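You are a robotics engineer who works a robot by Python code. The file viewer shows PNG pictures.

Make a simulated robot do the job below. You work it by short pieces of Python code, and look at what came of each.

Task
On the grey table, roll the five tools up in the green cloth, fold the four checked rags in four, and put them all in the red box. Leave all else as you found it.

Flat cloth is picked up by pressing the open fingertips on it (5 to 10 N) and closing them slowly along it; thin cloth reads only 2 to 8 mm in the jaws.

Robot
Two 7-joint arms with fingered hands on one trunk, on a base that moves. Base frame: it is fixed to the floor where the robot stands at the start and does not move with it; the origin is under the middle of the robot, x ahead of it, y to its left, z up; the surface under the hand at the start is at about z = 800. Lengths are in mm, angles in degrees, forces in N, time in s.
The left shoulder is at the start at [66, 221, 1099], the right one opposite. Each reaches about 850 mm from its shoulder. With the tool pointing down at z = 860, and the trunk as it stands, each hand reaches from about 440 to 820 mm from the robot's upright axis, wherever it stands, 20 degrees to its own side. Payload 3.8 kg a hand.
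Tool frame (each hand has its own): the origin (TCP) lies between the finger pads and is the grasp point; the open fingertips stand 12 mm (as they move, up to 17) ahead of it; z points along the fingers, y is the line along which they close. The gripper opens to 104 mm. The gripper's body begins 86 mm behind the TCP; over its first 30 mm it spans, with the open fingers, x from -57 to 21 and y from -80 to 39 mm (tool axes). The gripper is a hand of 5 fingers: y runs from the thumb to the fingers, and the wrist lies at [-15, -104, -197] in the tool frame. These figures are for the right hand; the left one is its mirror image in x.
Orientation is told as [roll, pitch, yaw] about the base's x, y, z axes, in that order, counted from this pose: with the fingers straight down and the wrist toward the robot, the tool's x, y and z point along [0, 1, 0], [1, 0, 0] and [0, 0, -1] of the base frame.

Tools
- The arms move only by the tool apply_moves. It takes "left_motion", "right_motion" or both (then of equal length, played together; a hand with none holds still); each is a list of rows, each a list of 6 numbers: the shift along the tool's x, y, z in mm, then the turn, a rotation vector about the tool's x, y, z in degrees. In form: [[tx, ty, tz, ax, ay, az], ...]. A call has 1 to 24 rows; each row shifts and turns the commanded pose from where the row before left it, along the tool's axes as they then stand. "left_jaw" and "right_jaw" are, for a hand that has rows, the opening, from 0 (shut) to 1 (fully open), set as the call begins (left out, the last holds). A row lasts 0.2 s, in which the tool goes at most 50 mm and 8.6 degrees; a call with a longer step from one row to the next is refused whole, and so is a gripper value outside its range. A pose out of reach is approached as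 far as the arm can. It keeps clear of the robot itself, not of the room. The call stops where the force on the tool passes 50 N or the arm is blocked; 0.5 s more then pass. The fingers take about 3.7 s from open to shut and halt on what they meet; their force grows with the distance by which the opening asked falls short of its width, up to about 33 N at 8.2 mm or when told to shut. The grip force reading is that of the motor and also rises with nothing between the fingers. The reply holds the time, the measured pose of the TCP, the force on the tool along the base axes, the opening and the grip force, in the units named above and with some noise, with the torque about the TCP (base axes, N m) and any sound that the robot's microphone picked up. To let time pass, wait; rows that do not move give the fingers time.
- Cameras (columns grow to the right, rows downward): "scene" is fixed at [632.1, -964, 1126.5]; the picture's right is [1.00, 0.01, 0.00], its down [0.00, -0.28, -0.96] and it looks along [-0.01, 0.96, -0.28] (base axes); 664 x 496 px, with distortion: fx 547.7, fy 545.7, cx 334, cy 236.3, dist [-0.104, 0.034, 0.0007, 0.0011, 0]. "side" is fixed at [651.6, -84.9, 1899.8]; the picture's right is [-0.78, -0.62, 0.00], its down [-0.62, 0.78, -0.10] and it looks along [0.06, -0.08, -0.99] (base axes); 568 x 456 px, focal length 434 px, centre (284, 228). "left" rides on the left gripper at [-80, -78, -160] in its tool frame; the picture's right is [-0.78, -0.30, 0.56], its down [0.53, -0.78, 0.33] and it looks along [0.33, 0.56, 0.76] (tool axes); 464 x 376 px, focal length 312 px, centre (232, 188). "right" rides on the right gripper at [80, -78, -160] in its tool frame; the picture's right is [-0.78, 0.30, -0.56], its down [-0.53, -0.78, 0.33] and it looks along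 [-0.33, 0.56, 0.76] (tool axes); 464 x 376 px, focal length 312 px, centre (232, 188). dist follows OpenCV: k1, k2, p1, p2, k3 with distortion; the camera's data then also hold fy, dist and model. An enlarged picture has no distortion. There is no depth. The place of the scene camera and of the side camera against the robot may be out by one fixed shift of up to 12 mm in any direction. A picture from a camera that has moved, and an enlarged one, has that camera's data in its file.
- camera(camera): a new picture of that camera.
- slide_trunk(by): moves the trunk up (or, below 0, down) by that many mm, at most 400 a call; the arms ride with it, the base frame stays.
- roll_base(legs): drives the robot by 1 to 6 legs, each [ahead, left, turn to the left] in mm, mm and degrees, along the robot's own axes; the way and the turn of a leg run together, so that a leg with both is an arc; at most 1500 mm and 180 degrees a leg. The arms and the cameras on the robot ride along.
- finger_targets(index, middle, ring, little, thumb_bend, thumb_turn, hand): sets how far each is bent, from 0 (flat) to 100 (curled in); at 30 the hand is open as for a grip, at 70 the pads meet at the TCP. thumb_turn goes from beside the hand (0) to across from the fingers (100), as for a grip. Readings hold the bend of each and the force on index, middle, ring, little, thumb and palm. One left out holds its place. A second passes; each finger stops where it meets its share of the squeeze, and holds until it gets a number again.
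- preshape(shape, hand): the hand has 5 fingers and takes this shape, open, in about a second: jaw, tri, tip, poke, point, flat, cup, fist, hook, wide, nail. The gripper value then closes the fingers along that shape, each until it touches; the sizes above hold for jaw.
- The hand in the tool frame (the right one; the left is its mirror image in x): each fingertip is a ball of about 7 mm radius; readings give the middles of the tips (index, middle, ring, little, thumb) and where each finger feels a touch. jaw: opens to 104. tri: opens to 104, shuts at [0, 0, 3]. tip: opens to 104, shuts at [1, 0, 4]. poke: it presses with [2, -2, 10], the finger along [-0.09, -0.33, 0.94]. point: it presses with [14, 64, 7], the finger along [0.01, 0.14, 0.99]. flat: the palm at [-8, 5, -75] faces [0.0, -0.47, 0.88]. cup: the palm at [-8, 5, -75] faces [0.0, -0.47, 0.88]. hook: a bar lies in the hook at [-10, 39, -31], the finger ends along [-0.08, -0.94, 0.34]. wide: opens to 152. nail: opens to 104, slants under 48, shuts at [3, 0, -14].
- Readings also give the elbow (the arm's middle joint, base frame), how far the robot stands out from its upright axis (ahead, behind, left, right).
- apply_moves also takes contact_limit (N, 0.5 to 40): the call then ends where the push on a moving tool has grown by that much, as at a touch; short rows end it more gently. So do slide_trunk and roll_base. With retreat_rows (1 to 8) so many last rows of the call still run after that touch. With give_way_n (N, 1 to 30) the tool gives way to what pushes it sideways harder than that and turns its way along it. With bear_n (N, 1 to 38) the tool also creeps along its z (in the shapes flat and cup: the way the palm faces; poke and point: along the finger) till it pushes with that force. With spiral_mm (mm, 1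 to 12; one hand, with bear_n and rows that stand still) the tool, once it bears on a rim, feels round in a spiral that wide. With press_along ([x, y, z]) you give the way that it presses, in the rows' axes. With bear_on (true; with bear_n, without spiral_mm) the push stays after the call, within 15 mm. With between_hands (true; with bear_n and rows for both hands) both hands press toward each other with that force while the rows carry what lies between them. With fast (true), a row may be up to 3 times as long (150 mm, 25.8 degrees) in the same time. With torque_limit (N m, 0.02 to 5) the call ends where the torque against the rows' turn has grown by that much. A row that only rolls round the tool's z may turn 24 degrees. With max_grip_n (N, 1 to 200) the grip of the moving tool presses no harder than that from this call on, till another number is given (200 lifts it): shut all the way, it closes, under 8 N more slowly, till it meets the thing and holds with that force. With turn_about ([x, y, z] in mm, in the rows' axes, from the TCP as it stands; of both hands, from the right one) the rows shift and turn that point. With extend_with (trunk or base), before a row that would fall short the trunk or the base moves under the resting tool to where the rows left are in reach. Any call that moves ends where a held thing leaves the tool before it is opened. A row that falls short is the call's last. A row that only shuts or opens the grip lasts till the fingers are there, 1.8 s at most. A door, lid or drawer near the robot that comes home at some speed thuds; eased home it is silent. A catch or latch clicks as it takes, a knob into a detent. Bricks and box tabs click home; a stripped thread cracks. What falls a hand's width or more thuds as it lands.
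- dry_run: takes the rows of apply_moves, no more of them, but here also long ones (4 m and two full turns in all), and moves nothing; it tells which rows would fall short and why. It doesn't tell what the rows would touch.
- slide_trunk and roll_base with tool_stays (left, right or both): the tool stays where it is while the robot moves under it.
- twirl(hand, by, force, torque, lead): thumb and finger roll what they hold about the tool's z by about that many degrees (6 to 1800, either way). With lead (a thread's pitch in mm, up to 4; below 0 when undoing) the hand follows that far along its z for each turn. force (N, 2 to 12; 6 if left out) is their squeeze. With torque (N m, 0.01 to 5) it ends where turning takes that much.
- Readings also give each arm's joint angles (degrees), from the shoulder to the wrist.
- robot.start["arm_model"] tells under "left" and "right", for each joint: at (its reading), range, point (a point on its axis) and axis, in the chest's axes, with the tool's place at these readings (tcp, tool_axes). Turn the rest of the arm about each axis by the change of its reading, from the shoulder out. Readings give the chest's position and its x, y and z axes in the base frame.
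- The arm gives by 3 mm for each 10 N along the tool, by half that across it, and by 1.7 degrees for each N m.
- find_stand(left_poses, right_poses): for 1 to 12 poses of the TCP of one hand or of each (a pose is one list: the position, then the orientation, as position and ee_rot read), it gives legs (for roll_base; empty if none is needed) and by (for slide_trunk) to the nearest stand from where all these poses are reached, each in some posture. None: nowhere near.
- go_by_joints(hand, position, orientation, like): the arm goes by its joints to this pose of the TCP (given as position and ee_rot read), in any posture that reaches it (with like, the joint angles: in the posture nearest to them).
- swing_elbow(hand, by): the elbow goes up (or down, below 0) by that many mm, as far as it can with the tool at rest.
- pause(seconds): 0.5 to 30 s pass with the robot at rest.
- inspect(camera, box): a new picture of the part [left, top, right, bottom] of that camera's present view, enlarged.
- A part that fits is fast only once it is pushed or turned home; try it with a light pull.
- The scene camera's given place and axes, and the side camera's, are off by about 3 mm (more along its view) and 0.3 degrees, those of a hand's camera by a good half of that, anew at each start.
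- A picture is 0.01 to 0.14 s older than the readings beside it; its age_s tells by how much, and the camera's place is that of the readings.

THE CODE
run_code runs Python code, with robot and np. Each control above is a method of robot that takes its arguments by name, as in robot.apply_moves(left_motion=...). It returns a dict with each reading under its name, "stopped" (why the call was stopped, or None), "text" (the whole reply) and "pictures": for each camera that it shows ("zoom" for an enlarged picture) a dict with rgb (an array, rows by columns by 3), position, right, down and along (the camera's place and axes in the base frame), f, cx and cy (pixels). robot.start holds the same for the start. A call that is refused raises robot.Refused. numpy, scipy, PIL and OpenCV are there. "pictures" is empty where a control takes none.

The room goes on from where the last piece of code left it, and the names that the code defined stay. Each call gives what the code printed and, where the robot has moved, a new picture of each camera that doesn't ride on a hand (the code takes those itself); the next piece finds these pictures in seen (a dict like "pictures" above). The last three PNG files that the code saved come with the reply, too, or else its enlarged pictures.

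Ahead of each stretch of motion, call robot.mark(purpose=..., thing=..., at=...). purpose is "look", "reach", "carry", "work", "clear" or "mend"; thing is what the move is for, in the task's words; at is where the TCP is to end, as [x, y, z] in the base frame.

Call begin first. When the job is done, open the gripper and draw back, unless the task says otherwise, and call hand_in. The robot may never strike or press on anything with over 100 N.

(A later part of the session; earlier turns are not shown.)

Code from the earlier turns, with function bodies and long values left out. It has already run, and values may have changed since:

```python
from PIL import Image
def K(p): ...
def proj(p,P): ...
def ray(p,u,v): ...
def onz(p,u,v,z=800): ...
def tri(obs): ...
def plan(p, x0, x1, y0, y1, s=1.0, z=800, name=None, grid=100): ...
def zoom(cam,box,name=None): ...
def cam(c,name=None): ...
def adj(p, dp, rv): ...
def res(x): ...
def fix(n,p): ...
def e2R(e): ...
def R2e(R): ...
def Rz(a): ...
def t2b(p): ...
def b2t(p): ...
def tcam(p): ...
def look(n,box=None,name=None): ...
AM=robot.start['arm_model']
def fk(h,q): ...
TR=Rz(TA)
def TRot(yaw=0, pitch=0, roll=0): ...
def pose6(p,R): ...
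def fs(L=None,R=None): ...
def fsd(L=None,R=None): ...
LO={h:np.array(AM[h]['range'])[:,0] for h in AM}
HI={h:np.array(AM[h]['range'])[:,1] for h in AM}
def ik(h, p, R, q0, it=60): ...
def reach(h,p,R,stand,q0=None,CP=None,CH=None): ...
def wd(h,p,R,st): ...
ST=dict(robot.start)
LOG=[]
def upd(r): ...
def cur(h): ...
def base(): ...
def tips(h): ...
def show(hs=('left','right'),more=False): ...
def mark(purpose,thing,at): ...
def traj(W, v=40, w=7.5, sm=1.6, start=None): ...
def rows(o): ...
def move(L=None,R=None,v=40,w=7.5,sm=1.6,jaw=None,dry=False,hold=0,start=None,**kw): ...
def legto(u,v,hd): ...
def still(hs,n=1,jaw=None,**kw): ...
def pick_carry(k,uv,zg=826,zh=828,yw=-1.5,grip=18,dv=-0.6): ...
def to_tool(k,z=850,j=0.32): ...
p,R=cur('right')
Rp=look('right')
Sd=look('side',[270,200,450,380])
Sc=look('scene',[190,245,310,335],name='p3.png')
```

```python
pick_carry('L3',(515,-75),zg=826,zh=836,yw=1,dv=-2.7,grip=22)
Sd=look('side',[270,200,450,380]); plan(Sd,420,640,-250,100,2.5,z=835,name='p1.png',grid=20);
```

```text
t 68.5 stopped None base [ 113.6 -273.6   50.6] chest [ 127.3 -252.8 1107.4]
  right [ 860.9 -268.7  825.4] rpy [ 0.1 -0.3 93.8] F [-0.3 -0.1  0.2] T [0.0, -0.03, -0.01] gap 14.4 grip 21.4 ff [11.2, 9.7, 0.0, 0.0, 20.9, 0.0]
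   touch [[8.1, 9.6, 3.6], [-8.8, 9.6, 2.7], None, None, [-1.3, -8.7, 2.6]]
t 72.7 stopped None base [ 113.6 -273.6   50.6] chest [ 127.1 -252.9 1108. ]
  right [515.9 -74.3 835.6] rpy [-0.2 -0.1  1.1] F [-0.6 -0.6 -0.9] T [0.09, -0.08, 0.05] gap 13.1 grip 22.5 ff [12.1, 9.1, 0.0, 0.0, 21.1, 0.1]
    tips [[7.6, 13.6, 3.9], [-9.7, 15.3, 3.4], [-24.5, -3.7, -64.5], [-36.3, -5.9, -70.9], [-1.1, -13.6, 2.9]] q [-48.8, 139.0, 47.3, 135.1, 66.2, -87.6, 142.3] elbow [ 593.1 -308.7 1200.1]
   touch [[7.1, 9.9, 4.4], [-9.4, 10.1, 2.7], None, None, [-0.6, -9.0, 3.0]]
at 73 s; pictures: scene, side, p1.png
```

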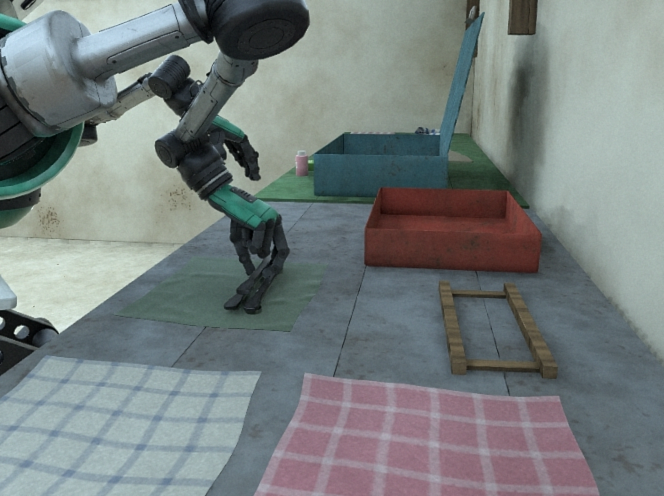

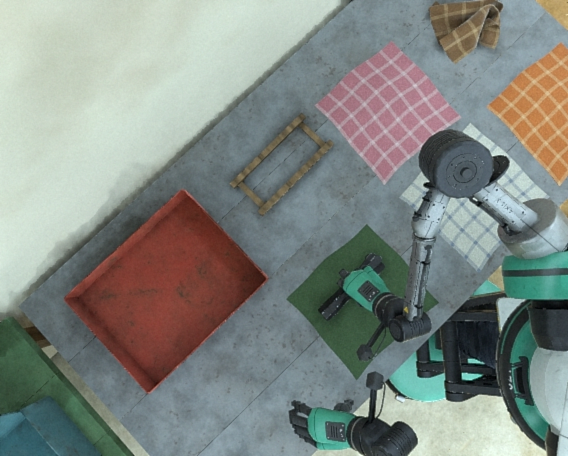

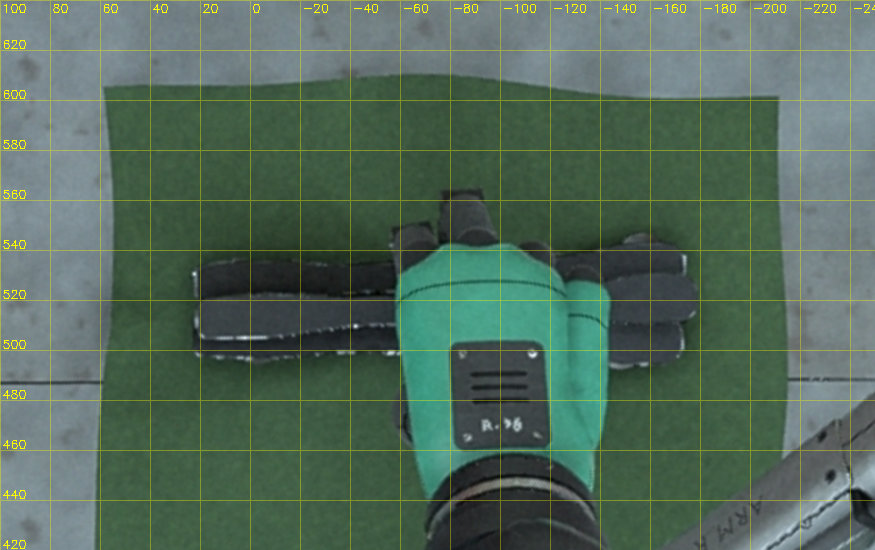

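```python
r=move(R=[([514,-74.5,829],TRot(-0.3)),([514,-74.5,821],TRot(-0.3))],v=[5,2.5],contact_limit=1.8); show('right')
mark('clear','the five tools (tyre lever)',[514,-95,910])
p,R=cur('right'); move(R=[(p+[0,0,2.5],R)],v=2.5,sm=0.4,jaw=0.24,hold=1)
move(R=[(p+[0,0,35],R),([535,-100,915],TRot(28))],v=[18,30],jaw=0.4); show('right',True)
for ub in (-130,-90,-50):
    out=[];q=np.array(AM['left']['at'])
    for u,pt in ((590,0),(590,-20),(480,20),(365,0),(365,15),(600,-25)):
        q,e,a,pts=reach('right',[u,-175,815],TRot(25,pt),(ub,-75,0),q); out.append((int(wd('right',[u,-175,815],TRot(25,pt),(ub,-75,0))),int(e),int(np.min(np.minimum(q-LO['right'],HI['right']-q)))))
    print(ub,out)
Sc=look('scene',[190,245,310,335],name='p3.png')
Zbr=look('side',[420,0,510,70],name='p2.png')
```

```text
STOPPED: stopped in row 6 (right hand): the force on the tool changed by as much as was asked; the commanded pose now lies on the row's line, as far along as the tool got
t 74.5 stopped stopped in row 6 (right hand): the force on the tool changed by as much as was asked; the commanded pose now lies on the row's line, as far along as the tool got base [ 113.6 -273.6   50.6] chest [ 127.  -252.9 1108. ]
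  right [513.2 -74.3 826.3] rpy [-0.2  0.  -0.5] F [-0.5 -0.5 -0.5] T [0.07, -0.07, 0.04] gap 13.3 grip 22.3 ff [12.7, 9.0, 0.0, 0.0, 21.3, 0.1]
t 77.4 stopped None base [ 113.6 -273.6   50.6] chest [ 126.9 -252.6 1108. ]
  right [528.  -90.  896.8] rpy [ 0.  -0.1 18.6] F [-0.7 -0.1  0.2] T [0.0, -0.07, -0.01] gap 42.1 grip 0.0 ff [0.0, 0.0, 0.0, 0.1, 0.0, 0.0]
    tips [[7.7, 27.9, 4.7], [-8.8, 27.4, 3.7], [-25.0, -7.7, -55.0], [-36.6, -7.5, -62.0], [-0.3, -28.8, 3.2]] q [-33.9, 122.9, 44.3, 144.0, 63.9, -83.2, 116.9] elbow [ 592.6 -402.6 1208.9]
-130 [(575, 0, 44), (642, 32, 31), (423, 0, 38), (356, 0, 22), (323, 0, 15), (670, 65, 32)]
-90 [(536, 0, 52), (602, 0, 34), (385, 0, 29), (318, 0, 14), (287, 0, 7), (631, 7, 1)]
-50 [(497, 0, 56), (563, 0, 40), (348, 0, 20), (281, 0, 6), (251, 5, 1), (591, 0, 36)]
at 77 s; pictures: scene, side, p3.png, p2.png
```

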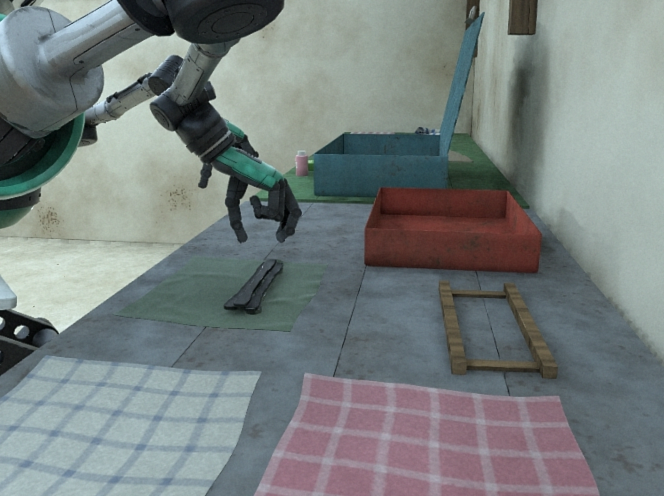

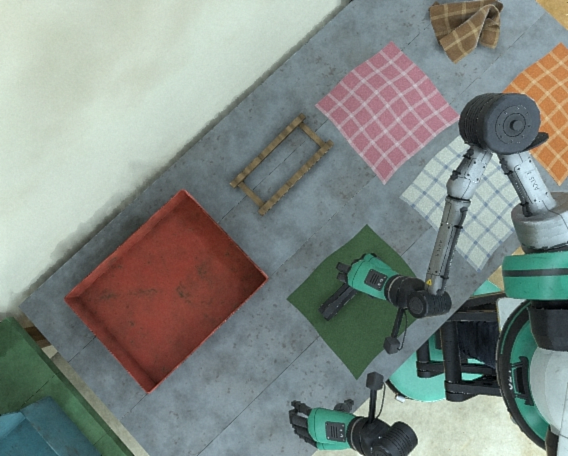

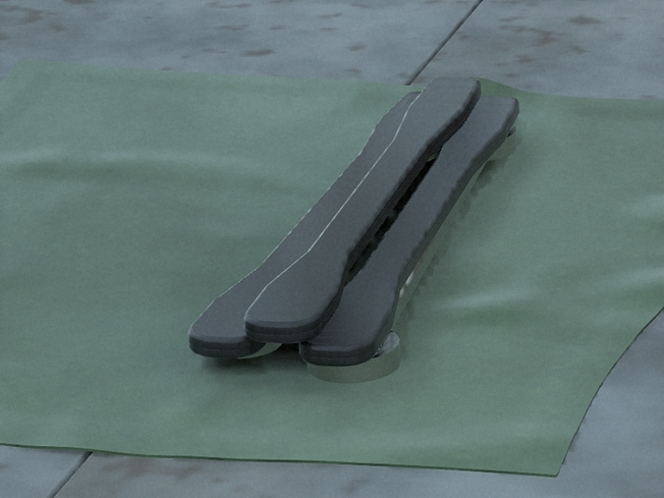

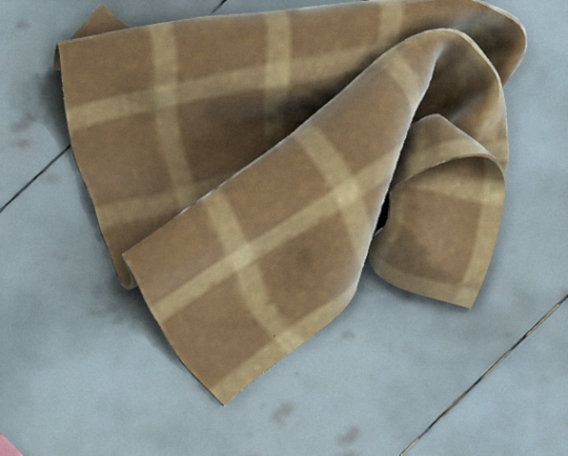

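```python
mark('reach','the green cloth',[305,-279,897])
r=upd(robot.roll_base(legs=[legto(-95,-75,0)])); show(more=True)
W=dict(L=[([540,25,880],TRot(-25)),([585,25,840],None),([585,25,813],None),([560,25,860],None),([470,25,830],TRot(-25,20)),([365,25,850],TRot(-25)),([365,25,813],None),([480,25,940],None),([590,25,820],TRot(-25,-15))],
       R=[([540,-175,880],TRot(25)),([585,-175,840],None),([585,-175,813],None),([560,-175,860],None),([470,-175,830],TRot(25,20)),([365,-175,850],TRot(25)),([365,-175,813],None),([480,-175,940],None),([590,-175,820],TRot(25,-15))])
t=move(**W,dry=True)
Sd=look('side',[270,200,450,380]); plan(Sd,320,640,-250,100,2.5,z=803,name='p1.png',grid=20);
```

```text
t 80.2 stopped None base [-102.   -76.1   -0.3] chest [ -72.4  -76.  1108. ]
  left [409.1 -28.8 931.9] rpy [0.3 0.3 0.2] F [-0.3  0.2 -0.1] T [-0.03, -0.05, -0.01] gap 103.7 grip 0.0 ff [0.1, 0.0, 0.0, 0.0, 0.0, 0.0]
    tips [[-5.7, 58.0, 3.2], [10.7, 58.9, 3.1], [28.7, 59.8, 0.3], [43.0, 57.4, -18.7], [-0.2, -58.9, 1.6]] q [85.5, 35.0, -68.9, 117.1, 47.3, -96.9, 71.5] elbow [ 215.6  290.8 1041. ]
  right [ 306.2 -284.3  896.1] rpy [  0.1  -0.1 -32.5] F [-0.7 -0.3  0.2] T [0.04, -0.07, 0.04] gap 42.1 grip 0.1 ff [0.0, 0.1, 0.0, 0.0, 0.0, 0.0]
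    tips [[7.7, 27.9, 4.7], [-8.8, 27.4, 3.7], [-25.0, -7.7, -55.0], [-36.6, -7.5, -62.0], [-0.3, -28.8, 3.2]] q [-34.0, 123.0, 44.4, 144.0, 63.9, -83.2, 117.0] elbow [ 104.7 -530.5 1208.9]
28 rows: ['right hand would fall short: row 9, 10, 22, 23, 24 (row 9: joint 1, 2 at its end (1 is at the shoulder); short by 26.0 mm and 0.0 degrees; another posture of the arm reaches the last pose; with extend_with the robot looks for a place from which the rows are in reach)']
at 80 s; pictures: scene, side, p1.png
```

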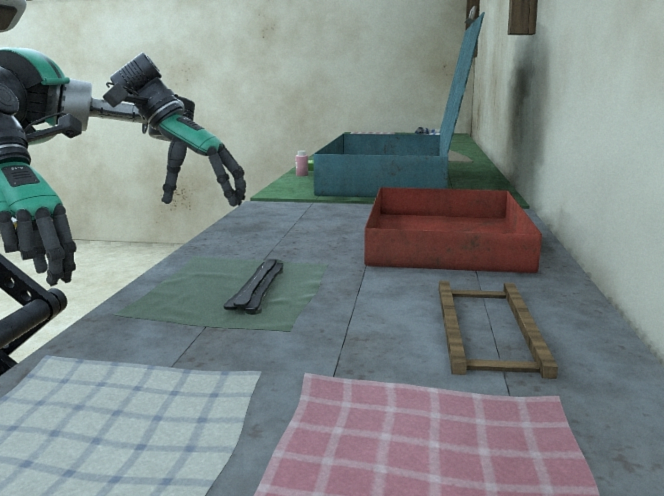

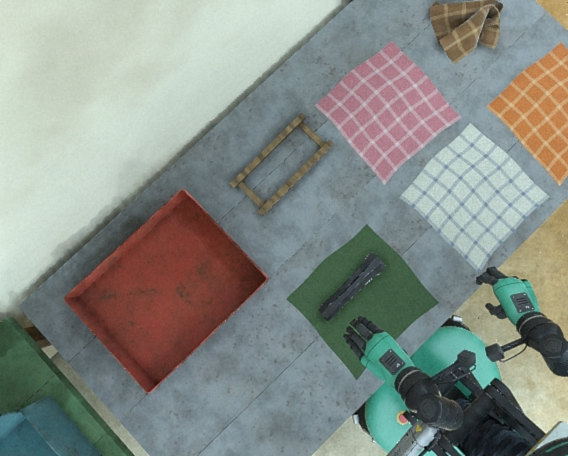

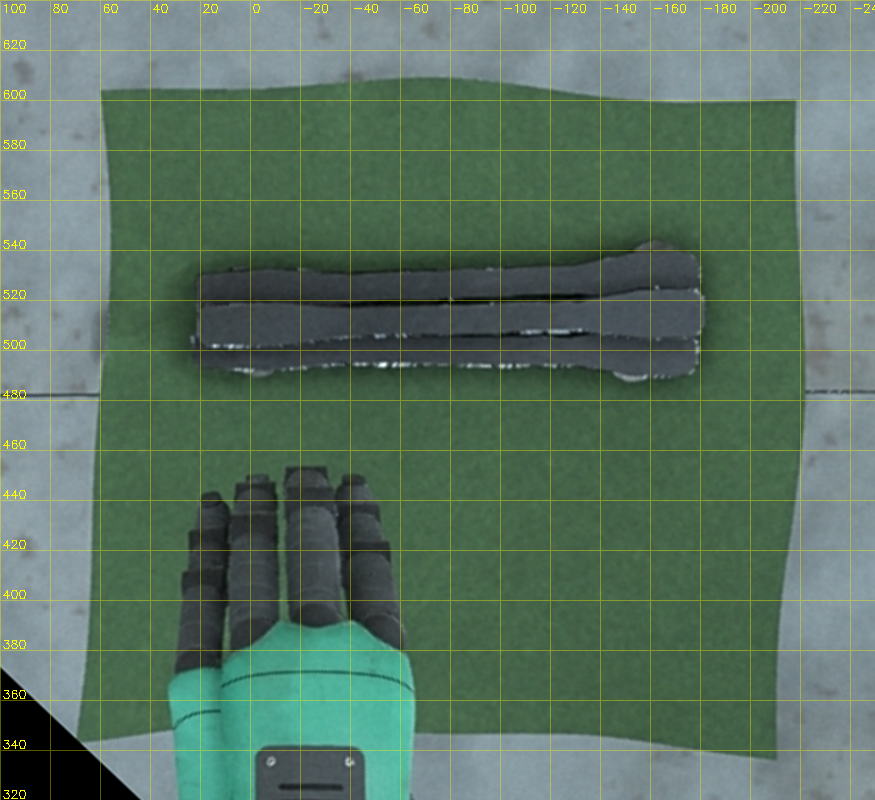

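```python
def chest(): return b2t(ST['chest position']), TR.T@np.array(ST['chest axes']).T
def iknow(h,p,R,q0):
    c,C=chest(); q,e,a,pts=ik(h,C.T@(np.array(p,float)-c),C.T@R,q0); return q,e,a,(C@pts.T).T+c
def fknow(h,q):
    c,C=chest(); p,R,pts,_=fk(h,q); return C@p+c,C@R,(C@pts.T).T+c
qn=np.array(AM['left']['at'])
for p,R in [([560,-185,905],TRot(55)),([576,-180,813],TRot(60)),([480,-165,830],TRot(60)),([370,-180,813],TRot(45)),([370,-180,813],TRot(60))]:
    q,e,a,pts=iknow('right',p,R,qn); print(q,round(e,1),pts[3])
q1=iknow('right',[560,-185,905],TRot(55),qn)[0]; q0=np.array(ST['right_joint angles'])
for s_ in np.linspace(0,1,9):
    p,R,pts=fknow('right',q0+(q1-q0)*s_); print(round(s_,2),p,R2e(R),pts[3],pts[5])
```

```text
[ 86.6  31.3 -64.2  68.2  86.1 -67.5 -24.5] 0.0 [ 223.5 -426.7 1045.8]
[ 80.3  24.4 -64.5  54.6  87.9 -61.9 -40.1] 0.0 [ 228.7 -394.1 1012.9]
[ 76.5  41.3 -68.2  89.7  82.8 -59.1 -18.8] 0.0 [ 185.4 -470.1 1010.6]
[ 68.9  59.1 -70.8 121.9  60.8 -55.2  18. ] 0.0 [ 117.2 -533.7 1015. ]
[ 69.7  58.4 -70.1 116.8  75.8 -53.7  -5.8] 0.0 [ 120.9 -531.7 1016.1]
0.0 [ 306.4 -284.2  896.9] [  0.1  -0.1 -32.4] [ 105.2 -531.3 1209.2] [ 209.6 -241.  1094. ]
0.12 [ 344.8 -375.4  920.9] [ -1.1   1.5 -38.6] [  47.8 -563.6 1192.1] [ 260.1 -322.  1121. ]
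0.25 [ 359.3 -444.5  924. ] [  1.2   6.9 -39.9] [   7.6 -583.3 1150.2] [ 285.8 -407.8 1132.1]
0.38 [ 370.9 -477.2  904.1] [  6.5  13.3 -34.4] [  -5.7 -589.2 1094.7] [ 302.8 -475.9 1117.1]
0.5 [ 394.9 -467.4  873.7] [ 14.   16.8 -21.7] [  11.1 -580.8 1039.9] [ 329.5 -508.6 1083.6]
0.62 [ 433.7 -419.1  850.6] [20.4 15.1 -4.1] [  54.1 -558.6 1000.2] [ 373.8 -497.9 1051.2]
0.75 [ 479.4 -344.6  847.1] [21.4  8.9 15.1] [ 113.1 -523.9  986.1] [ 429.  -447.3 1039.4]
0.88 [ 522.6 -260.9  866.1] [14.4  2.2 35. ] [ 174.2 -479.1 1002.2] [ 479.7 -368.9 1057.3]
1.0 [ 560.1 -185.   905. ] [-0. -0. 55.] [ 223.5 -426.7 1045.8] [ 512.6 -279.2 1102.2]
at 80 s; pictures: none, as the robot has not moved
```

```python
mark('reach','the green cloth (far edge)',[576,-180,813])
P6=pose6([545,-200,925],TRot(50)); q1=iknow('right',[545,-200,925],TRot(50),qn)[0]
try:
    r=upd(robot.go_by_joints(hand='right',position=P6[:3],orientation=P6[3:],like=[float(v) for v in q1])); show('right',True)
    upd(robot.preshape(shape='tri',hand='left'))
    W=dict(L=[([545,30,880],TRot(-55)),([580,20,835],TRot(-60))],R=[([568,-185,880],TRot(58)),([576,-180,835],TRot(60))])
    t=move(**W,v=[25,14],dry=True)
    if 'short' not in t: move(**W,v=[25,14],jaw=0.35); show(more=True)
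except robot.Refused as e: print('refused',e)
Lp=look('left');Rp=look('right')
Image.fromarray(np.hstack([plan(Lp,470,660,-90,100,3,z=803,grid=20),plan(Rp,470,660,-250,-60,3,z=803,grid=20)])).save('p1.png')
Image.fromarray(np.hstack([Lp['rgb'],Rp['rgb']])).save('p2.png')
print(tips('left')[[0,1,4]],tips('right')[[0,1,4]])
```

```text
t 84.5 stopped None base [-102.   -76.3   -0.2] chest [ -72.5  -75.1 1107. ]
  right [ 545.3 -198.9  925.1] rpy [ 0.1  0.  50. ] F [-0.7  0.7 -0.2] T [-0.1, -0.09, -0.06] gap 42.1 grip 0.1 ff [0.0, 0.0, 0.1, 0.1, 0.0, 0.1]
    tips [[7.7, 27.9, 4.7], [-8.8, 27.4, 3.7], [-25.0, -7.7, -55.0], [-36.6, -7.5, -62.0], [-0.3, -28.8, 3.2]] q [88.2, 37.0, -65.4, 76.4, 85.1, -67.5, -15.4] elbow [ 211.5 -451.3 1055.1]
13 rows: ['every row is in reach']
t 88.5 stopped None base [-102.   -76.3   -0.2] chest [ -72.9  -75.1 1107.5]
  left [579.9  19.9 834.8] rpy [ -0.2   0.1 -60.1] F [-0.1  0.5  0.1] T [-0.05, -0.02, 0.0] gap 38.4 grip 0.2 ff [0.0, 0.0, 0.0, 0.0, 0.0, 0.1]
    tips [[-8.7, 25.2, 3.5], [8.5, 24.6, 3.4], [24.9, -6.9, -55.8], [37.3, -8.5, -61.3], [-0.3, -26.1, 3.1]] q [81.7, 23.3, -62.6, 54.3, 86.4, -64.4, -38.5] elbow [ 233.4  236.7 1020. ]
  right [ 576.3 -180.4  835.2] rpy [-0.2 -0.1 60.3] F [-0.6 -0.2 -0.1] T [0.02, -0.08, -0.03] gap 37.1 grip 0.0 ff [0.0, 0.0, 0.1, 0.0, 0.1, 0.0]
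    tips [[8.3, 26.1, 4.2], [-8.6, 26.1, 3.7], [-25.0, -7.7, -55.0], [-34.6, -8.0, -62.8], [0.0, -25.2, 2.3]] q [82.3, 25.4, -64.7, 56.2, 88.5, -63.6, -38.8] elbow [ 229.8 -397.3 1022.9]
[[584.9  -6.3 831.3]
 [599.5   2.8 831.3]
 [566.6  42.4 831.7]] [[ 582.1 -153.7  831. ]
 [ 596.7 -162.   831.6]
 [ 563.9 -202.3  832.9]]
at 89 s; pictures: scene, side, p1.png, p2.png
```

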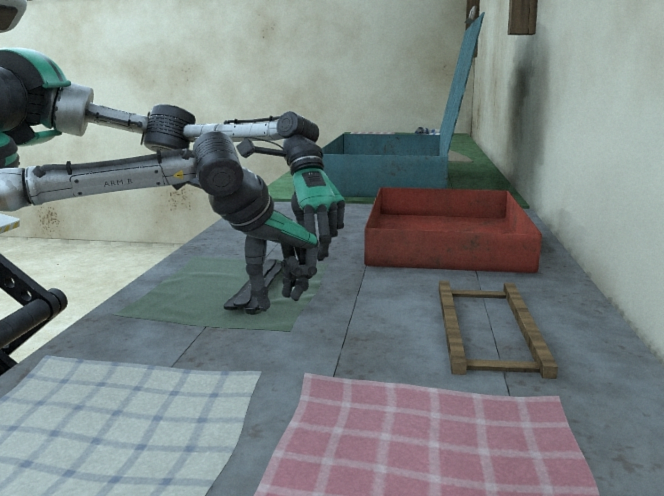

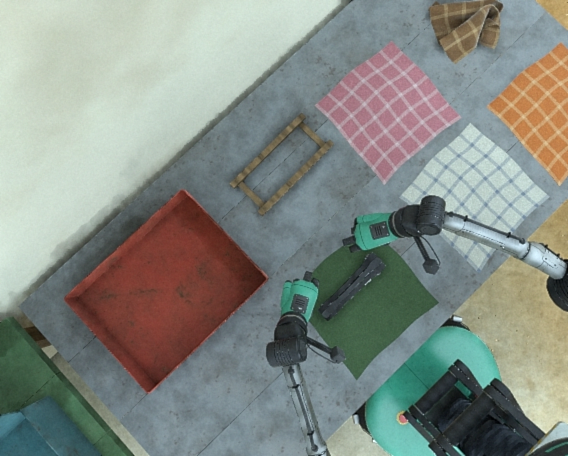

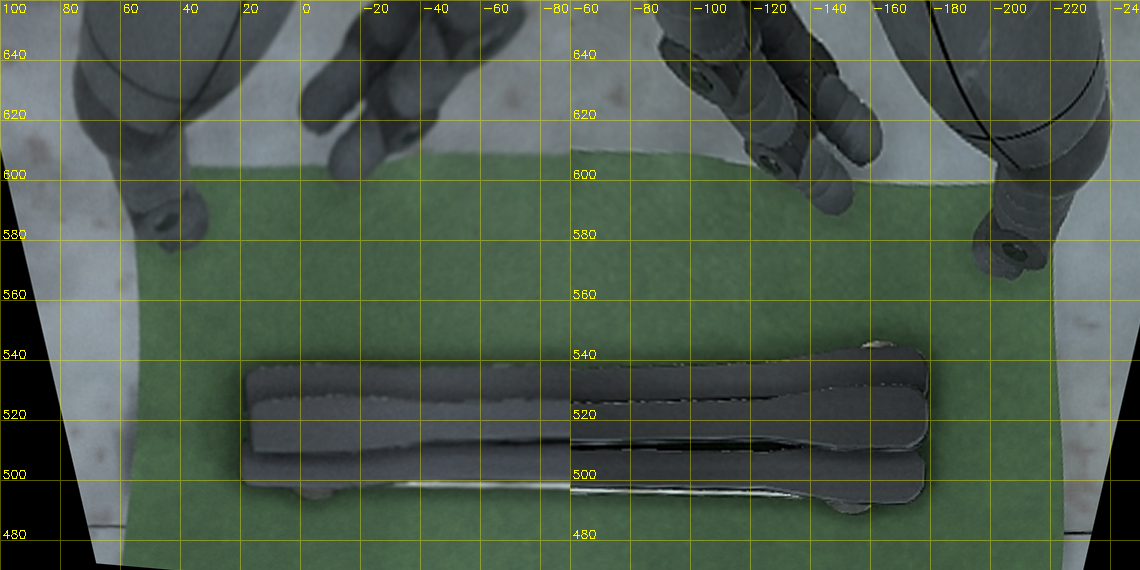

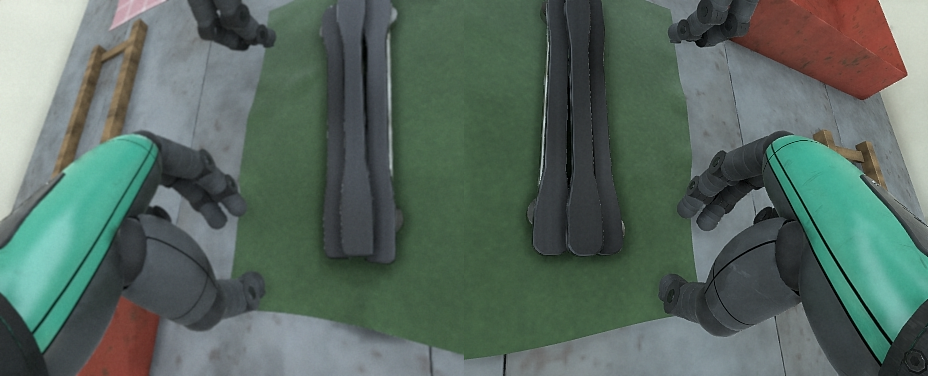

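```python
def press(hs,n=6,rows_=3):
    r=still(hs,rows_,bear_n=n); return r
def pinch(shift,n=6,grip=20,extra=3,step=2.8):
    # shift: {hand: table-frame vector that the hand follows while the fingers close}
    a={}; N=max(int(np.ceil(ST[h+'_finger_gap']/2/step)) for h in shift)
    for h,d in shift.items():
        R=cur(h)[1]; s_=R.T@np.array(d,float)/N
        a[h+'_motion']=[[float(s_[0]),float(s_[1]),float(s_[2]),0,0,0]]*N+[[0]*6]*extra; a[h+'_jaw']=0.
    r=upd(robot.apply_moves(**a,bear_n=n,max_grip_n=grip))
    if r['stopped']: print('STOPPED:',r['stopped'])
    return r
def hands(name='p2.png',box=(110,120,330,340)):
    Lp=look('left',box); b=(464-box[2],box[1],464-box[0],box[3]); Rp=look('right',b)
    Image.fromarray(np.hstack([Lp['rgb'],Rp['rgb']])).save(name); return Lp,Rp
move(L=[([579,18,816],TRot(-60))],R=[([574.5,-182,816],TRot(60))],v=9); show()
press(['left','right']); show()
mark('work','the green cloth (pinch far edge)',[566,-166,812])
r=pinch({'left':[-8,-15,0],'right':[-8,15,0]}); show(more=True); print(r['text'][:300])
hands(box=(130,130,330,330)); Sc=look('scene',[200,230,350,340],name='p3.png')
```

```text
t 89.8 stopped None base [-102.   -76.3   -0.2] chest [ -73.   -75.  1107.5]
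  left [579.4  17.7 816.1] rpy [  0.3  -0.1 -60. ] F [-0.3  0.1 -0.2] T [-0.02, -0.05, 0.03] gap 38.4 grip 0.0 ff [0.0, 0.0, 0.0, 0.0, 0.0, 0.0]
  right [ 574.6 -181.7  816. ] rpy [-0.1  0.  59.7] F [-0.2  0.2  0.1] T [-0.04, -0.03, 0.0] gap 37.1 grip 0.1 ff [0.0, 0.1, 0.0, 0.0, 0.0, 0.0]
t 90.9 stopped None base [-102.   -76.3   -0.2] chest [ -73.9  -74.9 1107.9]
  left [579.2  17.8 810.4] rpy [  0.3   0.  -60. ] F [-0.6  0.7  3.3] T [0.05, 0.03, 0.02] gap 36.3 grip 7.7 ff [0.1, 0.0, 0.0, 0.0, 0.6, 0.0]
  right [ 574.7 -181.6  814.7] rpy [-0.2 -0.4 59.6] F [-0.3 -0.1  5.3] T [0.02, -0.14, -0.07] gap 37.7 grip 0.0 ff [0.1, 0.0, 0.0, 0.1, 0.0, 0.0]
STOPPED: stopped in row 4 (left hand): the held thing left the tool; the commanded pose is now the measured one
t 92.4 stopped stopped in row 4 (left hand): the held thing left the tool; the commanded pose is now the measured one base [-102.1  -76.3   -0.2] chest [ -73.5  -75.2 1107.8]
  left [576.5  13.8 810.5] rpy [  0.2  -0.2 -60. ] F [-1.4  0.4  5.7] T [0.02, 0.07, -0.01] gap 6.8 grip 0.0 ff [0.0, 0.0, 0.0, 0.0, 3.7, 0.0]
    tips [[-8.0, 11.8, 3.4], [9.2, 10.8, 3.3], [24.9, -6.9, -55.8], [36.6, -8.0, -62.3], [-1.4, -9.3, 2.7]] q [79.2, 22.7, -62.6, 54.4, 85.1, -61.9, -38.9] elbow [ 230.7  234.3 1008.1]
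  right [ 573.8 -176.4  815.8] rpy [-0.3 -0.8 59.7] F [-0.6  1.1  1.5] T [0.03, -0.11, -0.06] gap 8.1 grip 0.1 ff [0.1, 0.0, 0.0, 0.1, 0.0, 0.1]
    tips [[9.4, 10.9, 4.4], [-8.7, 11.0, 3.8], [-25.0, -7.7, -55.0], [-34.6, -8.0, -62.8], [-0.4, -14.3, 2.7]] q [79.9, 25.3, -64.4, 56.7, 87.6, -61.2, -38.9] elbow [ 226.1 -397.8 1011.9]
t: 92.4
left_position: [572.6, -68.6, 810.5]
left_ee_rot: [0.2, -0.2, -68.2]
left_contact_force: [-1.3, 0.6, 5.7]
left_torque: [0.03, 0.07, -0.01]
left_finger_gap: 6.8
left_gripper_force: 0.0
left_shape: tri
left_bend: [66.0, 68.0, 95.0, 96.0, 69.0, 100.0]
left_finger forces: [0.0, 0.0, 0.0, 0.0, 3.
at 94 s; pictures: scene, side, p2.png, p3.png
```

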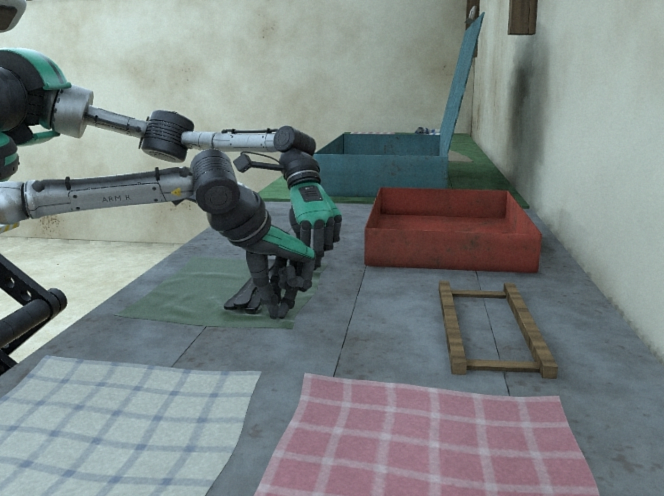

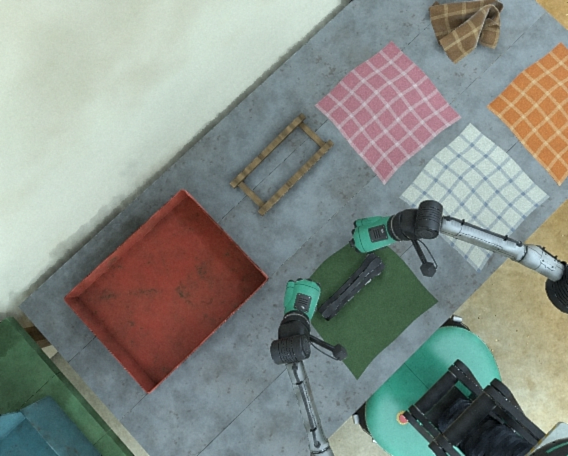

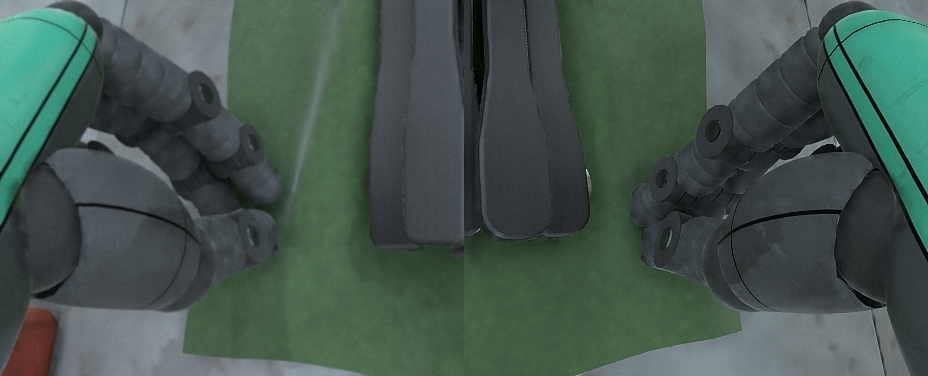

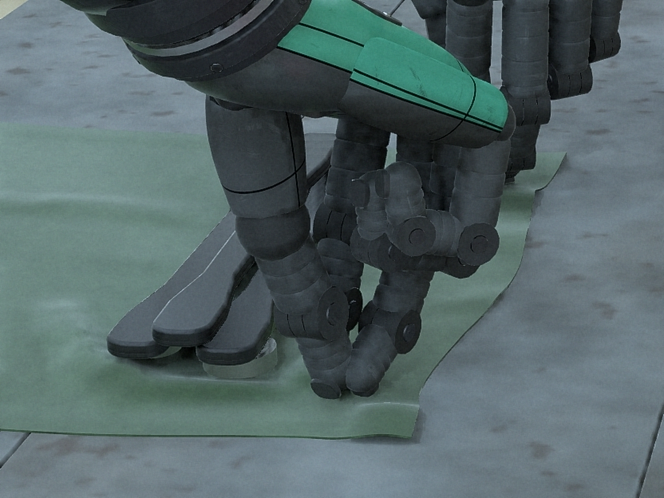

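```python
for e in LOG[-2:]: 
    print({k:v for k,v in e.items() if 'touch' in k or 'bend' in k or 'fingertips' in k or 'mean' in k})
print(LOG[-2]['text'])
Lp=look('left',[190,190,290,280]);Rp=look('right',[174,190,274,280])
Image.fromarray(np.hstack([Lp['rgb'],Rp['rgb']])).save('p1.png')
Sc=look('scene',[245,290,305,335],name='p2.png')
Sd=look('side',[270,200,450,380]); plan(Sd,320,640,-250,100,2.5,z=803,name='p3.png',grid=20);
```

```text
{'left_mean force': [-0.32, 0.35, 1.5], 'left_bend': [57.0, 57.0, 96.0, 97.0, 56.0, 100.0], 'left_fingertips': [[-9.0, 24.0, 4.6], [9.4, 23.3, 3.2], [24.9, -6.9, -55.8], [36.6, -8.0, -62.3], [-1.2, -24.6, 2.4]], 'left_touch': [None, None, None, None, [-3.5, -26.8, 12.3]], 'right_mean force': [-0.06, 0.24, 3.73], 'right_bend': [56.0, 56.0, 95.0, 96.0, 55.0, 100.0], 'right_fingertips': [[9.1, 25.3, 3.6], [-8.9, 24.7, 3.0], [-25.0, -7.7, -55.0], [-34.6, -8.0, -62.8], [0.0, -25.2, 2.3]]}
{'left_bend': [66.0, 68.0, 95.0, 96.0, 69.0, 100.0], 'left_fingertips': [[-8.0, 11.8, 3.4], [9.2, 10.8, 3.3], [24.9, -6.9, -55.8], [36.6, -8.0, -62.3], [-1.4, -9.3, 2.7]], 'left_touch': [None, None, None, None, [-3.8, -12.3, 12.8]], 'right_bend': [65.0, 67.0, 95.0, 96.0, 65.0, 100.0], 'right_fingertips': [[9.4, 10.9, 4.4], [-8.7, 11.0, 3.8], [-25.0, -7.7, -55.0], [-34.6, -8.0, -62.8], [-0.4, -14.3, 2.7]]}
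t: 90.9
left_position: [575.8, -65.0, 810.4]
left_ee_rot: [0.3, 0.0, -68.2]
left_contact_force: [-0.5, 0.8, 3.3]
left_mean force: [-0.32, 0.35, 1.5]
left_torque: [0.05, 0.02, 0.02]
left_finger_gap: 36.3
left_gripper_force: 7.7
left_shape: tri
left_bend: [57.0, 57.0, 96.0, 97.0, 56.0, 100.0]
left_finger forces: [0.1, 0.0, 0.0, 0.0, 0.6, 0.0]
left_fingertips: [[-9.0, 24.0, 4.6], [9.4, 23.3, 3.2], [24.9, -6.9, -55.8], [36.6, -8.0, -62.3], [-1.2, -24.6, 2.4]]
left_touch: [-, -, -, -, [-3.5, -26.8, 12.3]]
left_joint angles: [79.5, 22.5, -62.6, 53.2, 85.5, -62.0, -39.9]
left_elbow: [263.1, 197.1, 1009.0]
right_position: [542.9, -261.7, 814.7]
right_ee_rot: [-0.2, -0.4, 51.4]
right_contact_force: [-0.3, -0.1, 5.3]
right_mean force: [-0.06, 0.24, 3.73]
right_torque: [0.0, -0.14, -0.07]
right_finger_gap: 37.7
right_gripper_force: 0.0
right_shape: tri
right_bend: [56.0, 56.0, 95.0, 96.0, 55.0, 100.0]
right_finger forces: [0.1, 0.0, 0.0, 0.1, 0.0, 0.0]
right_fingertips: [[9.1, 25.3, 3.6], [-8.9, 24.7, 3.0], [-25.0, -7.7, -55.0], [-34.6, -8.0, -62.8], [0.0, -25.2, 2.3]]
right_joint angles: [80.0, 25.4, -64.5, 55.9, 87.9, -61.4, -39.5]
right_elbow: [167.0, -426.0, 1011.9]
left joints allow a turn about the tool's z of: [20.0, -130.0]
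right joints allow a turn about the tool's z of: [140.0, -20.0]
trunk travel left (down, up): [-183.0, 273.0]
robot x, y, heading: [-111.8, -61.0, -8.4]
stands out: [740.0, 370.0, 380.0, 400.0]
chest position: [-83.8, -63.6, 1107.9]
chest axes: [[0.9706, -0.1422, -0.1942], [0.145, 0.9894, -0.0001], [0.1921, -0.0281, 0.981]]
at 94 s; pictures: p1.png, p2.png, p3.png
```

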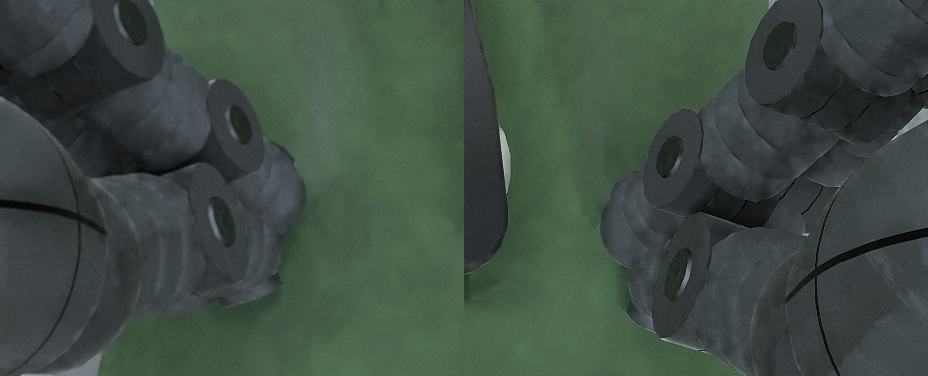

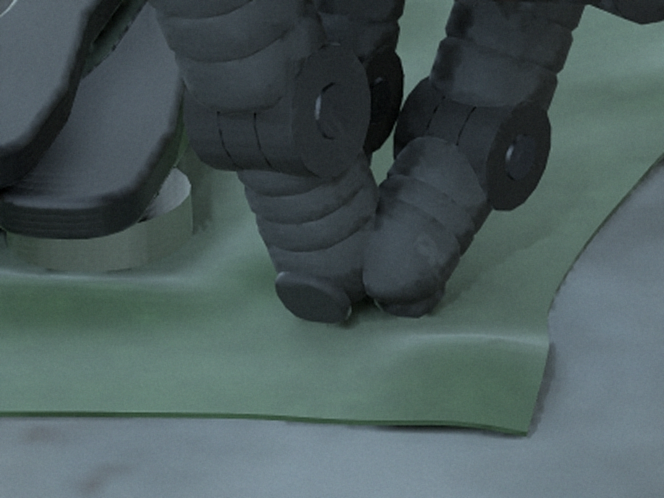

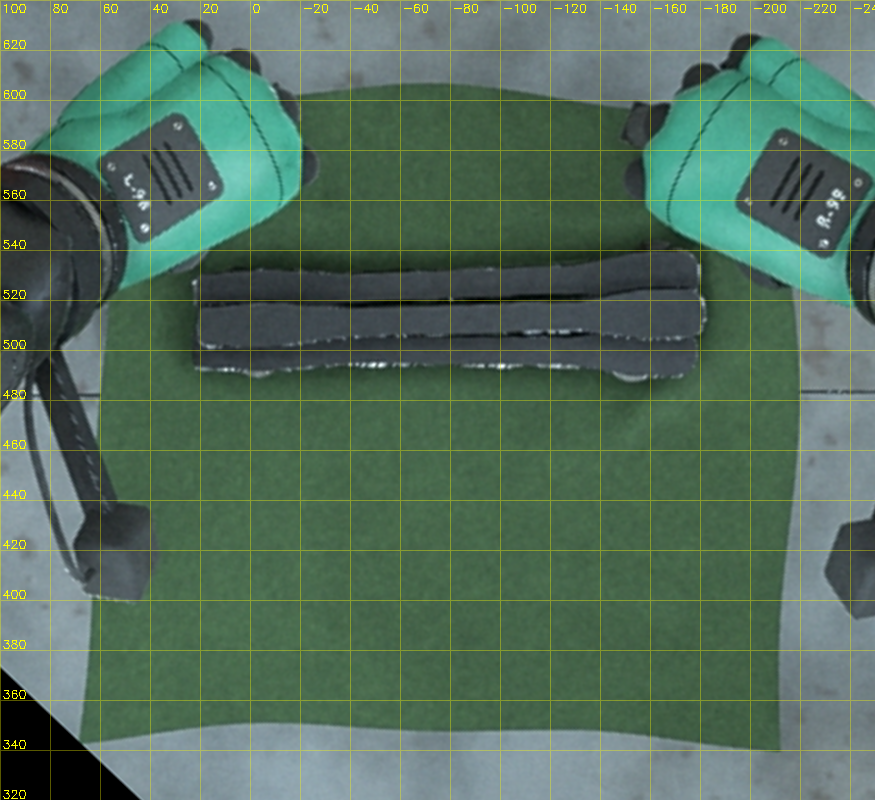

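```python
mark('mend','the green cloth (pinch far edge)',[573,-177,812])
move(L=[([577,14,822],TRot(-60))],R=[([573,-177,825],TRot(60))],v=8,sm=0.8)
move(L=[([578,14,815],TRot(-60))],R=[([572.5,-177,818],TRot(60))],v=2,sm=0.8,jaw=0.48,hold=2); show()
def wrench(h): return b2t(ST.get(h+'_mean force',ST[h+'_contact_force'])), b2t(ST[h+'_torque'])
W0={h:(b2t(ST[h+'_contact_force']),b2t(ST[h+'_torque'])) for h in('left','right')}
def cop(h):
    F=b2t(ST[h+'_contact_force'])-W0[h][0]; T=b2t(ST[h+'_torque'])-W0[h][1]; R=cur(h)[1]
    r=np.array([-T[1],T[0],0])/max(F[2],0.5)*1000
    return round(F[2],1),np.round(R.T@r,0)[:2]
press(['left','right'],9,6); show(more=True)
for h in('left','right'): print(h,cop(h),ST.get(h+'_touch'))
Lp=look('left',[170,160,310,320]);Rp=look('right',[154,160,294,320])
Image.fromarray(np.hstack([Lp['rgb'],Rp['rgb']])).save('p1.png')
Sc=look('scene',[240,285,310,337],name='p2.png')
```

```text
t 96.8 stopped None base [-102.   -76.3   -0.2] chest [ -72.6  -75.  1107.9]
  left [577.9  14.7 815.1] rpy [ -0.2   0.1 -60. ] F [0.1 0.3 0.3] T [-0.02, 0.01, 0.0] gap 48.8 grip 0.1 ff [0.1, 0.1, 0.1, 0.1, 0.0, 0.0]
  right [ 572.8 -177.2  817.9] rpy [-0.2  0.1 60.2] F [-0.5  0.4 -0.2] T [-0.06, -0.06, -0.03] gap 49.9 grip 0.1 ff [0.0, 0.1, 0.0, 0.0, 0.1, 0.0]
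t 98.4 stopped None base [-102.   -76.3   -0.2] chest [ -75.1  -75.2 1107.6]
  left [577.   13.8 810.9] rpy [  0.1   0.1 -60. ] F [ 0.1  0.1 10.1] T [0.17, 0.09, -0.01] gap 49.9 grip 0.1 ff [0.0, 0.1, 0.0, 0.0, 1.1, 0.0]
    tips [[-8.3, 31.6, 3.2], [8.2, 32.0, 4.6], [25.3, -6.6, -55.9], [36.8, -8.1, -61.9], [0.2, -33.0, 2.5]] q [79.3, 21.9, -62.2, 53.0, 84.9, -62.4, -39.5] elbow [ 232.6  230.4 1008.1]
  right [ 572.6 -176.   814.8] rpy [ 0.  -0.3 60.2] F [ 0.2 -1.3  9. ] T [0.15, -0.2, -0.05] gap 49.5 grip 0.0 ff [0.0, 0.0, 0.0, 0.0, 0.0, 0.0]
    tips [[8.0, 32.3, 4.0], [-9.4, 31.8, 3.9], [-24.9, -6.6, -55.0], [-36.0, -9.5, -61.2], [-0.5, -32.7, 3.4]] q [79.9, 24.5, -64.0, 55.4, 87.5, -61.9, -39.7] elbow [ 227.4 -393.5 1011. ]
left (np.float64(9.8), array([  3., -21.])) [None, None, None, None, [-3.0, -36.4, 12.0]]
right (np.float64(9.2), array([-2., 28.])) [[8.0, 10.7, 4.6], [-8.7, 9.9, 3.3], None, None, [0.9, -8.9, 2.5]]
at 99 s; pictures: scene, side, p1.png, p2.png
```

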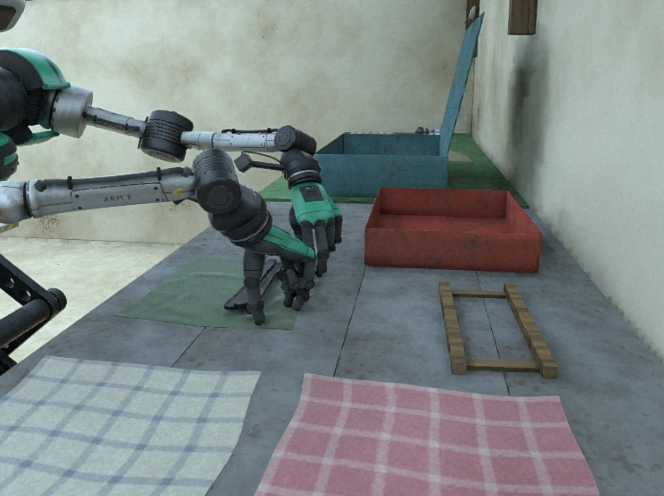

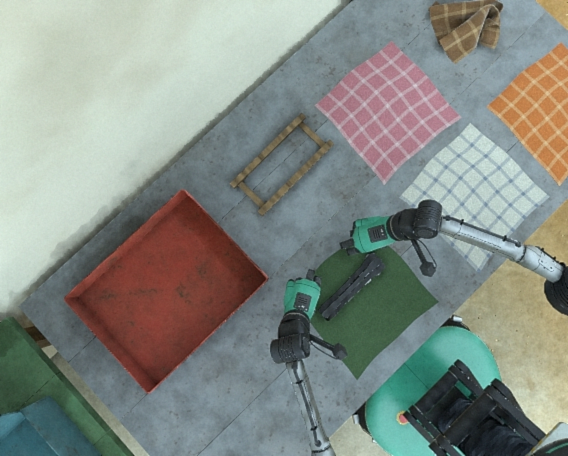

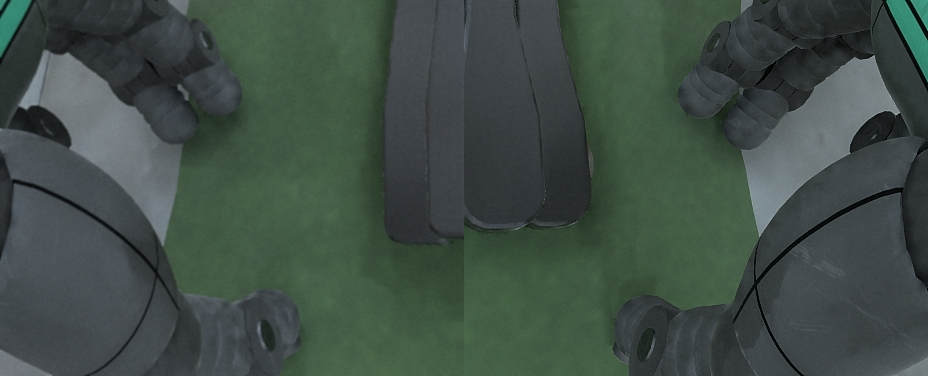

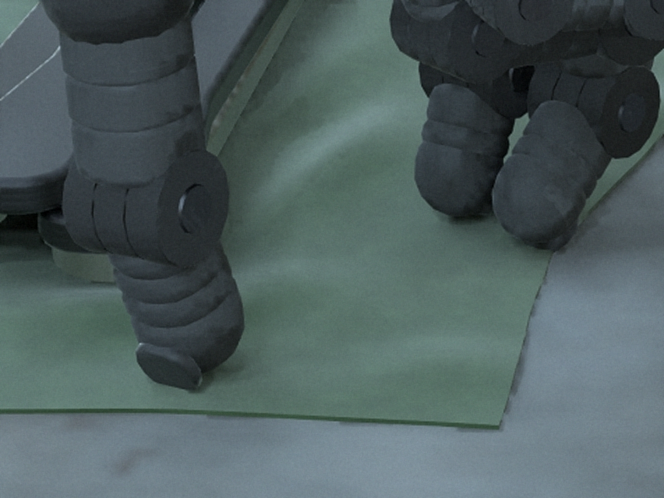

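```python
def tilt(d,n=9,hold=3):
    # d: {hand: pitch in degrees}; >0 lowers the thumb
    a={h+'_motion':[[0,0,0,-float(v),0,0]]+[[0]*6]*hold for h,v in d.items()}
    r=upd(robot.apply_moves(**a,bear_n=n))
    if r['stopped']: print('STOPPED:',r['stopped'])
print(rows([(np.zeros(3),TRot(60)),(np.zeros(3),TRot(60,1))]))
def upd(r):
    for h in('left','right'):
        if h+'_position' in r: ST.pop(h+'_touch',None); ST.pop(h+'_mean force',None)
    for k,v in r.items():
        if k not in('pictures','text'): ST[k]=v
    LOG.append({k:v for k,v in r.items() if k!='pictures'})
    return r
tilt({'left':-0.6,'right':1.3}); show()
for h in('left','right'): print(h,cop(h),ST.get(h+'_touch'))
```

```text
[[0.0, 0.0, 0.0, -1.0, -0.0, 0.0]]
t 99.9 stopped None base [-102.   -76.3   -0.2] chest [ -75.   -74.8 1107.5]
  left [577.1  13.8 810.9] rpy [  0.1   0.  -60. ] F [0.2 1.  8.9] T [-0.19, -0.07, 0.02] gap 48.8 grip 0.0 ff [0.0, 0.0, 0.0, 0.0, 0.0, 0.0]
  right [ 572.1 -176.5  815. ] rpy [ 0.  -1.2 60.1] F [-0.  -0.6  9.2] T [-0.2, -0.01, -0.02] gap 49.9 grip 0.0 ff [0.0, 0.1, 0.1, 0.0, 0.1, 0.1]
left (np.float64(8.6), array([-2., 22.])) None
right (np.float64(9.4), array([ -3., -15.])) None
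at 100 s; pictures: scene, side
```

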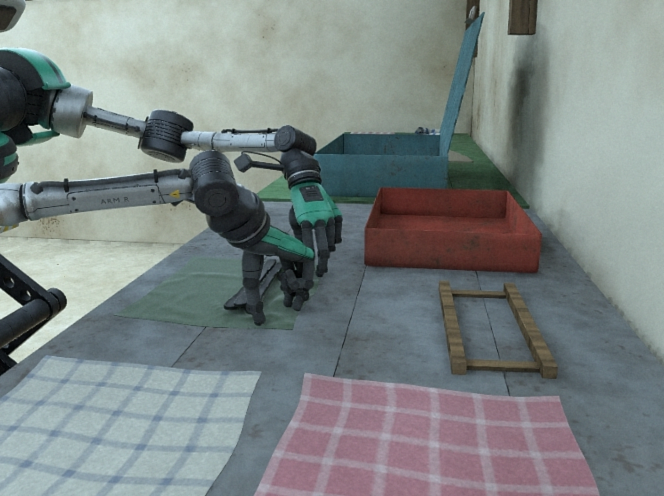

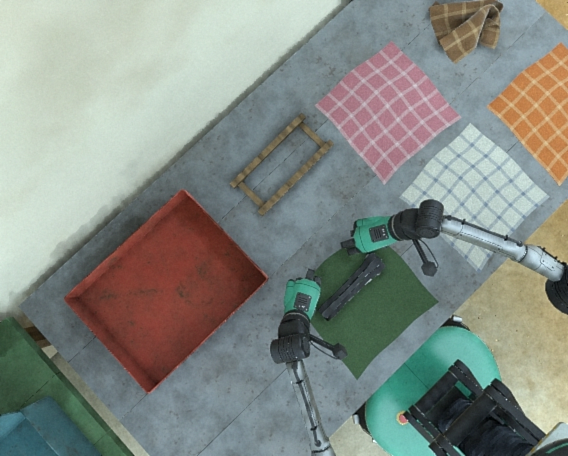

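```python
mark('work','the green cloth (pinch far edge)',[562,-160,812])
def stage(j,shift,tl=None,n=10,N=4,hold=1,**kw):
    a={}
    for h,d in shift.items():
        s_=cur(h)[1].T@np.array(d,float)/N; t_=(tl or {}).get(h,0)
        a[h+'_motion']=[[float(s_[0]),float(s_[1]),float(s_[2]),-t_ if i==0 else 0,0,0] for i in range(N)]+[[0]*6]*hold; a[h+'_jaw']=float(j)
    r=upd(robot.apply_moves(**a,bear_n=n,**kw))
    if r['stopped']: print('STOPPED:',r['stopped'])
    show(list(shift))
    for h in shift: print(h,cop(h),ST.get(h+'_touch'),np.array(ST[h+'_fingertips'])[[0,1,4]].tolist())
stage(0.28,{'left':[-5,-9,0],'right':[-5,9,0]},{'left':0.3,'right':-0.25})
def closeup(n1='p1.png'):
    Lp=look('left',[170,160,310,320]);Rp=look('right',[154,160,294,320])
    Image.fromarray(np.hstack([Lp['rgb'],Rp['rgb']])).save(n1)
closeup(); Sc=look('scene',[240,285,310,337],name='p2.png')
```

```text
t 101.6 stopped None base [-102.   -76.3   -0.2] chest [ -74.8  -75.  1107.6]
  left [572.1   3.2 809.3] rpy [ -0.3  -0.3 -60. ] F [ 1.7 -2.1  8.2] T [-0.18, -0.07, 0.04] gap 16.6 grip 3.1 ff [0.1, 0.0, 0.0, 0.0, 0.1, 0.1]
  right [ 567.4 -166.3  813. ] rpy [ 0.2 -1.8 60.1] F [0.4 1.7 9.6] T [0.07, -0.14, -0.07] gap 17.8 grip 2.8 ff [0.0, 0.0, 0.0, 0.0, 0.7, 0.0]
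left (np.float64(7.9), array([-2., 22.])) None [[-8.4, 15.1, 3.2], [8.5, 11.6, 2.0], [-1.0, -9.0, 1.0]]
right (np.float64(9.8), array([-0., 16.])) [None, None, None, None, [3.5, -10.2, 9.5]] [[7.8, 13.7, 1.4], [-9.4, 12.8, 2.5], [0.6, -8.3, -0.8]]
at 102 s; pictures: scene, side, p1.png, p2.png
```

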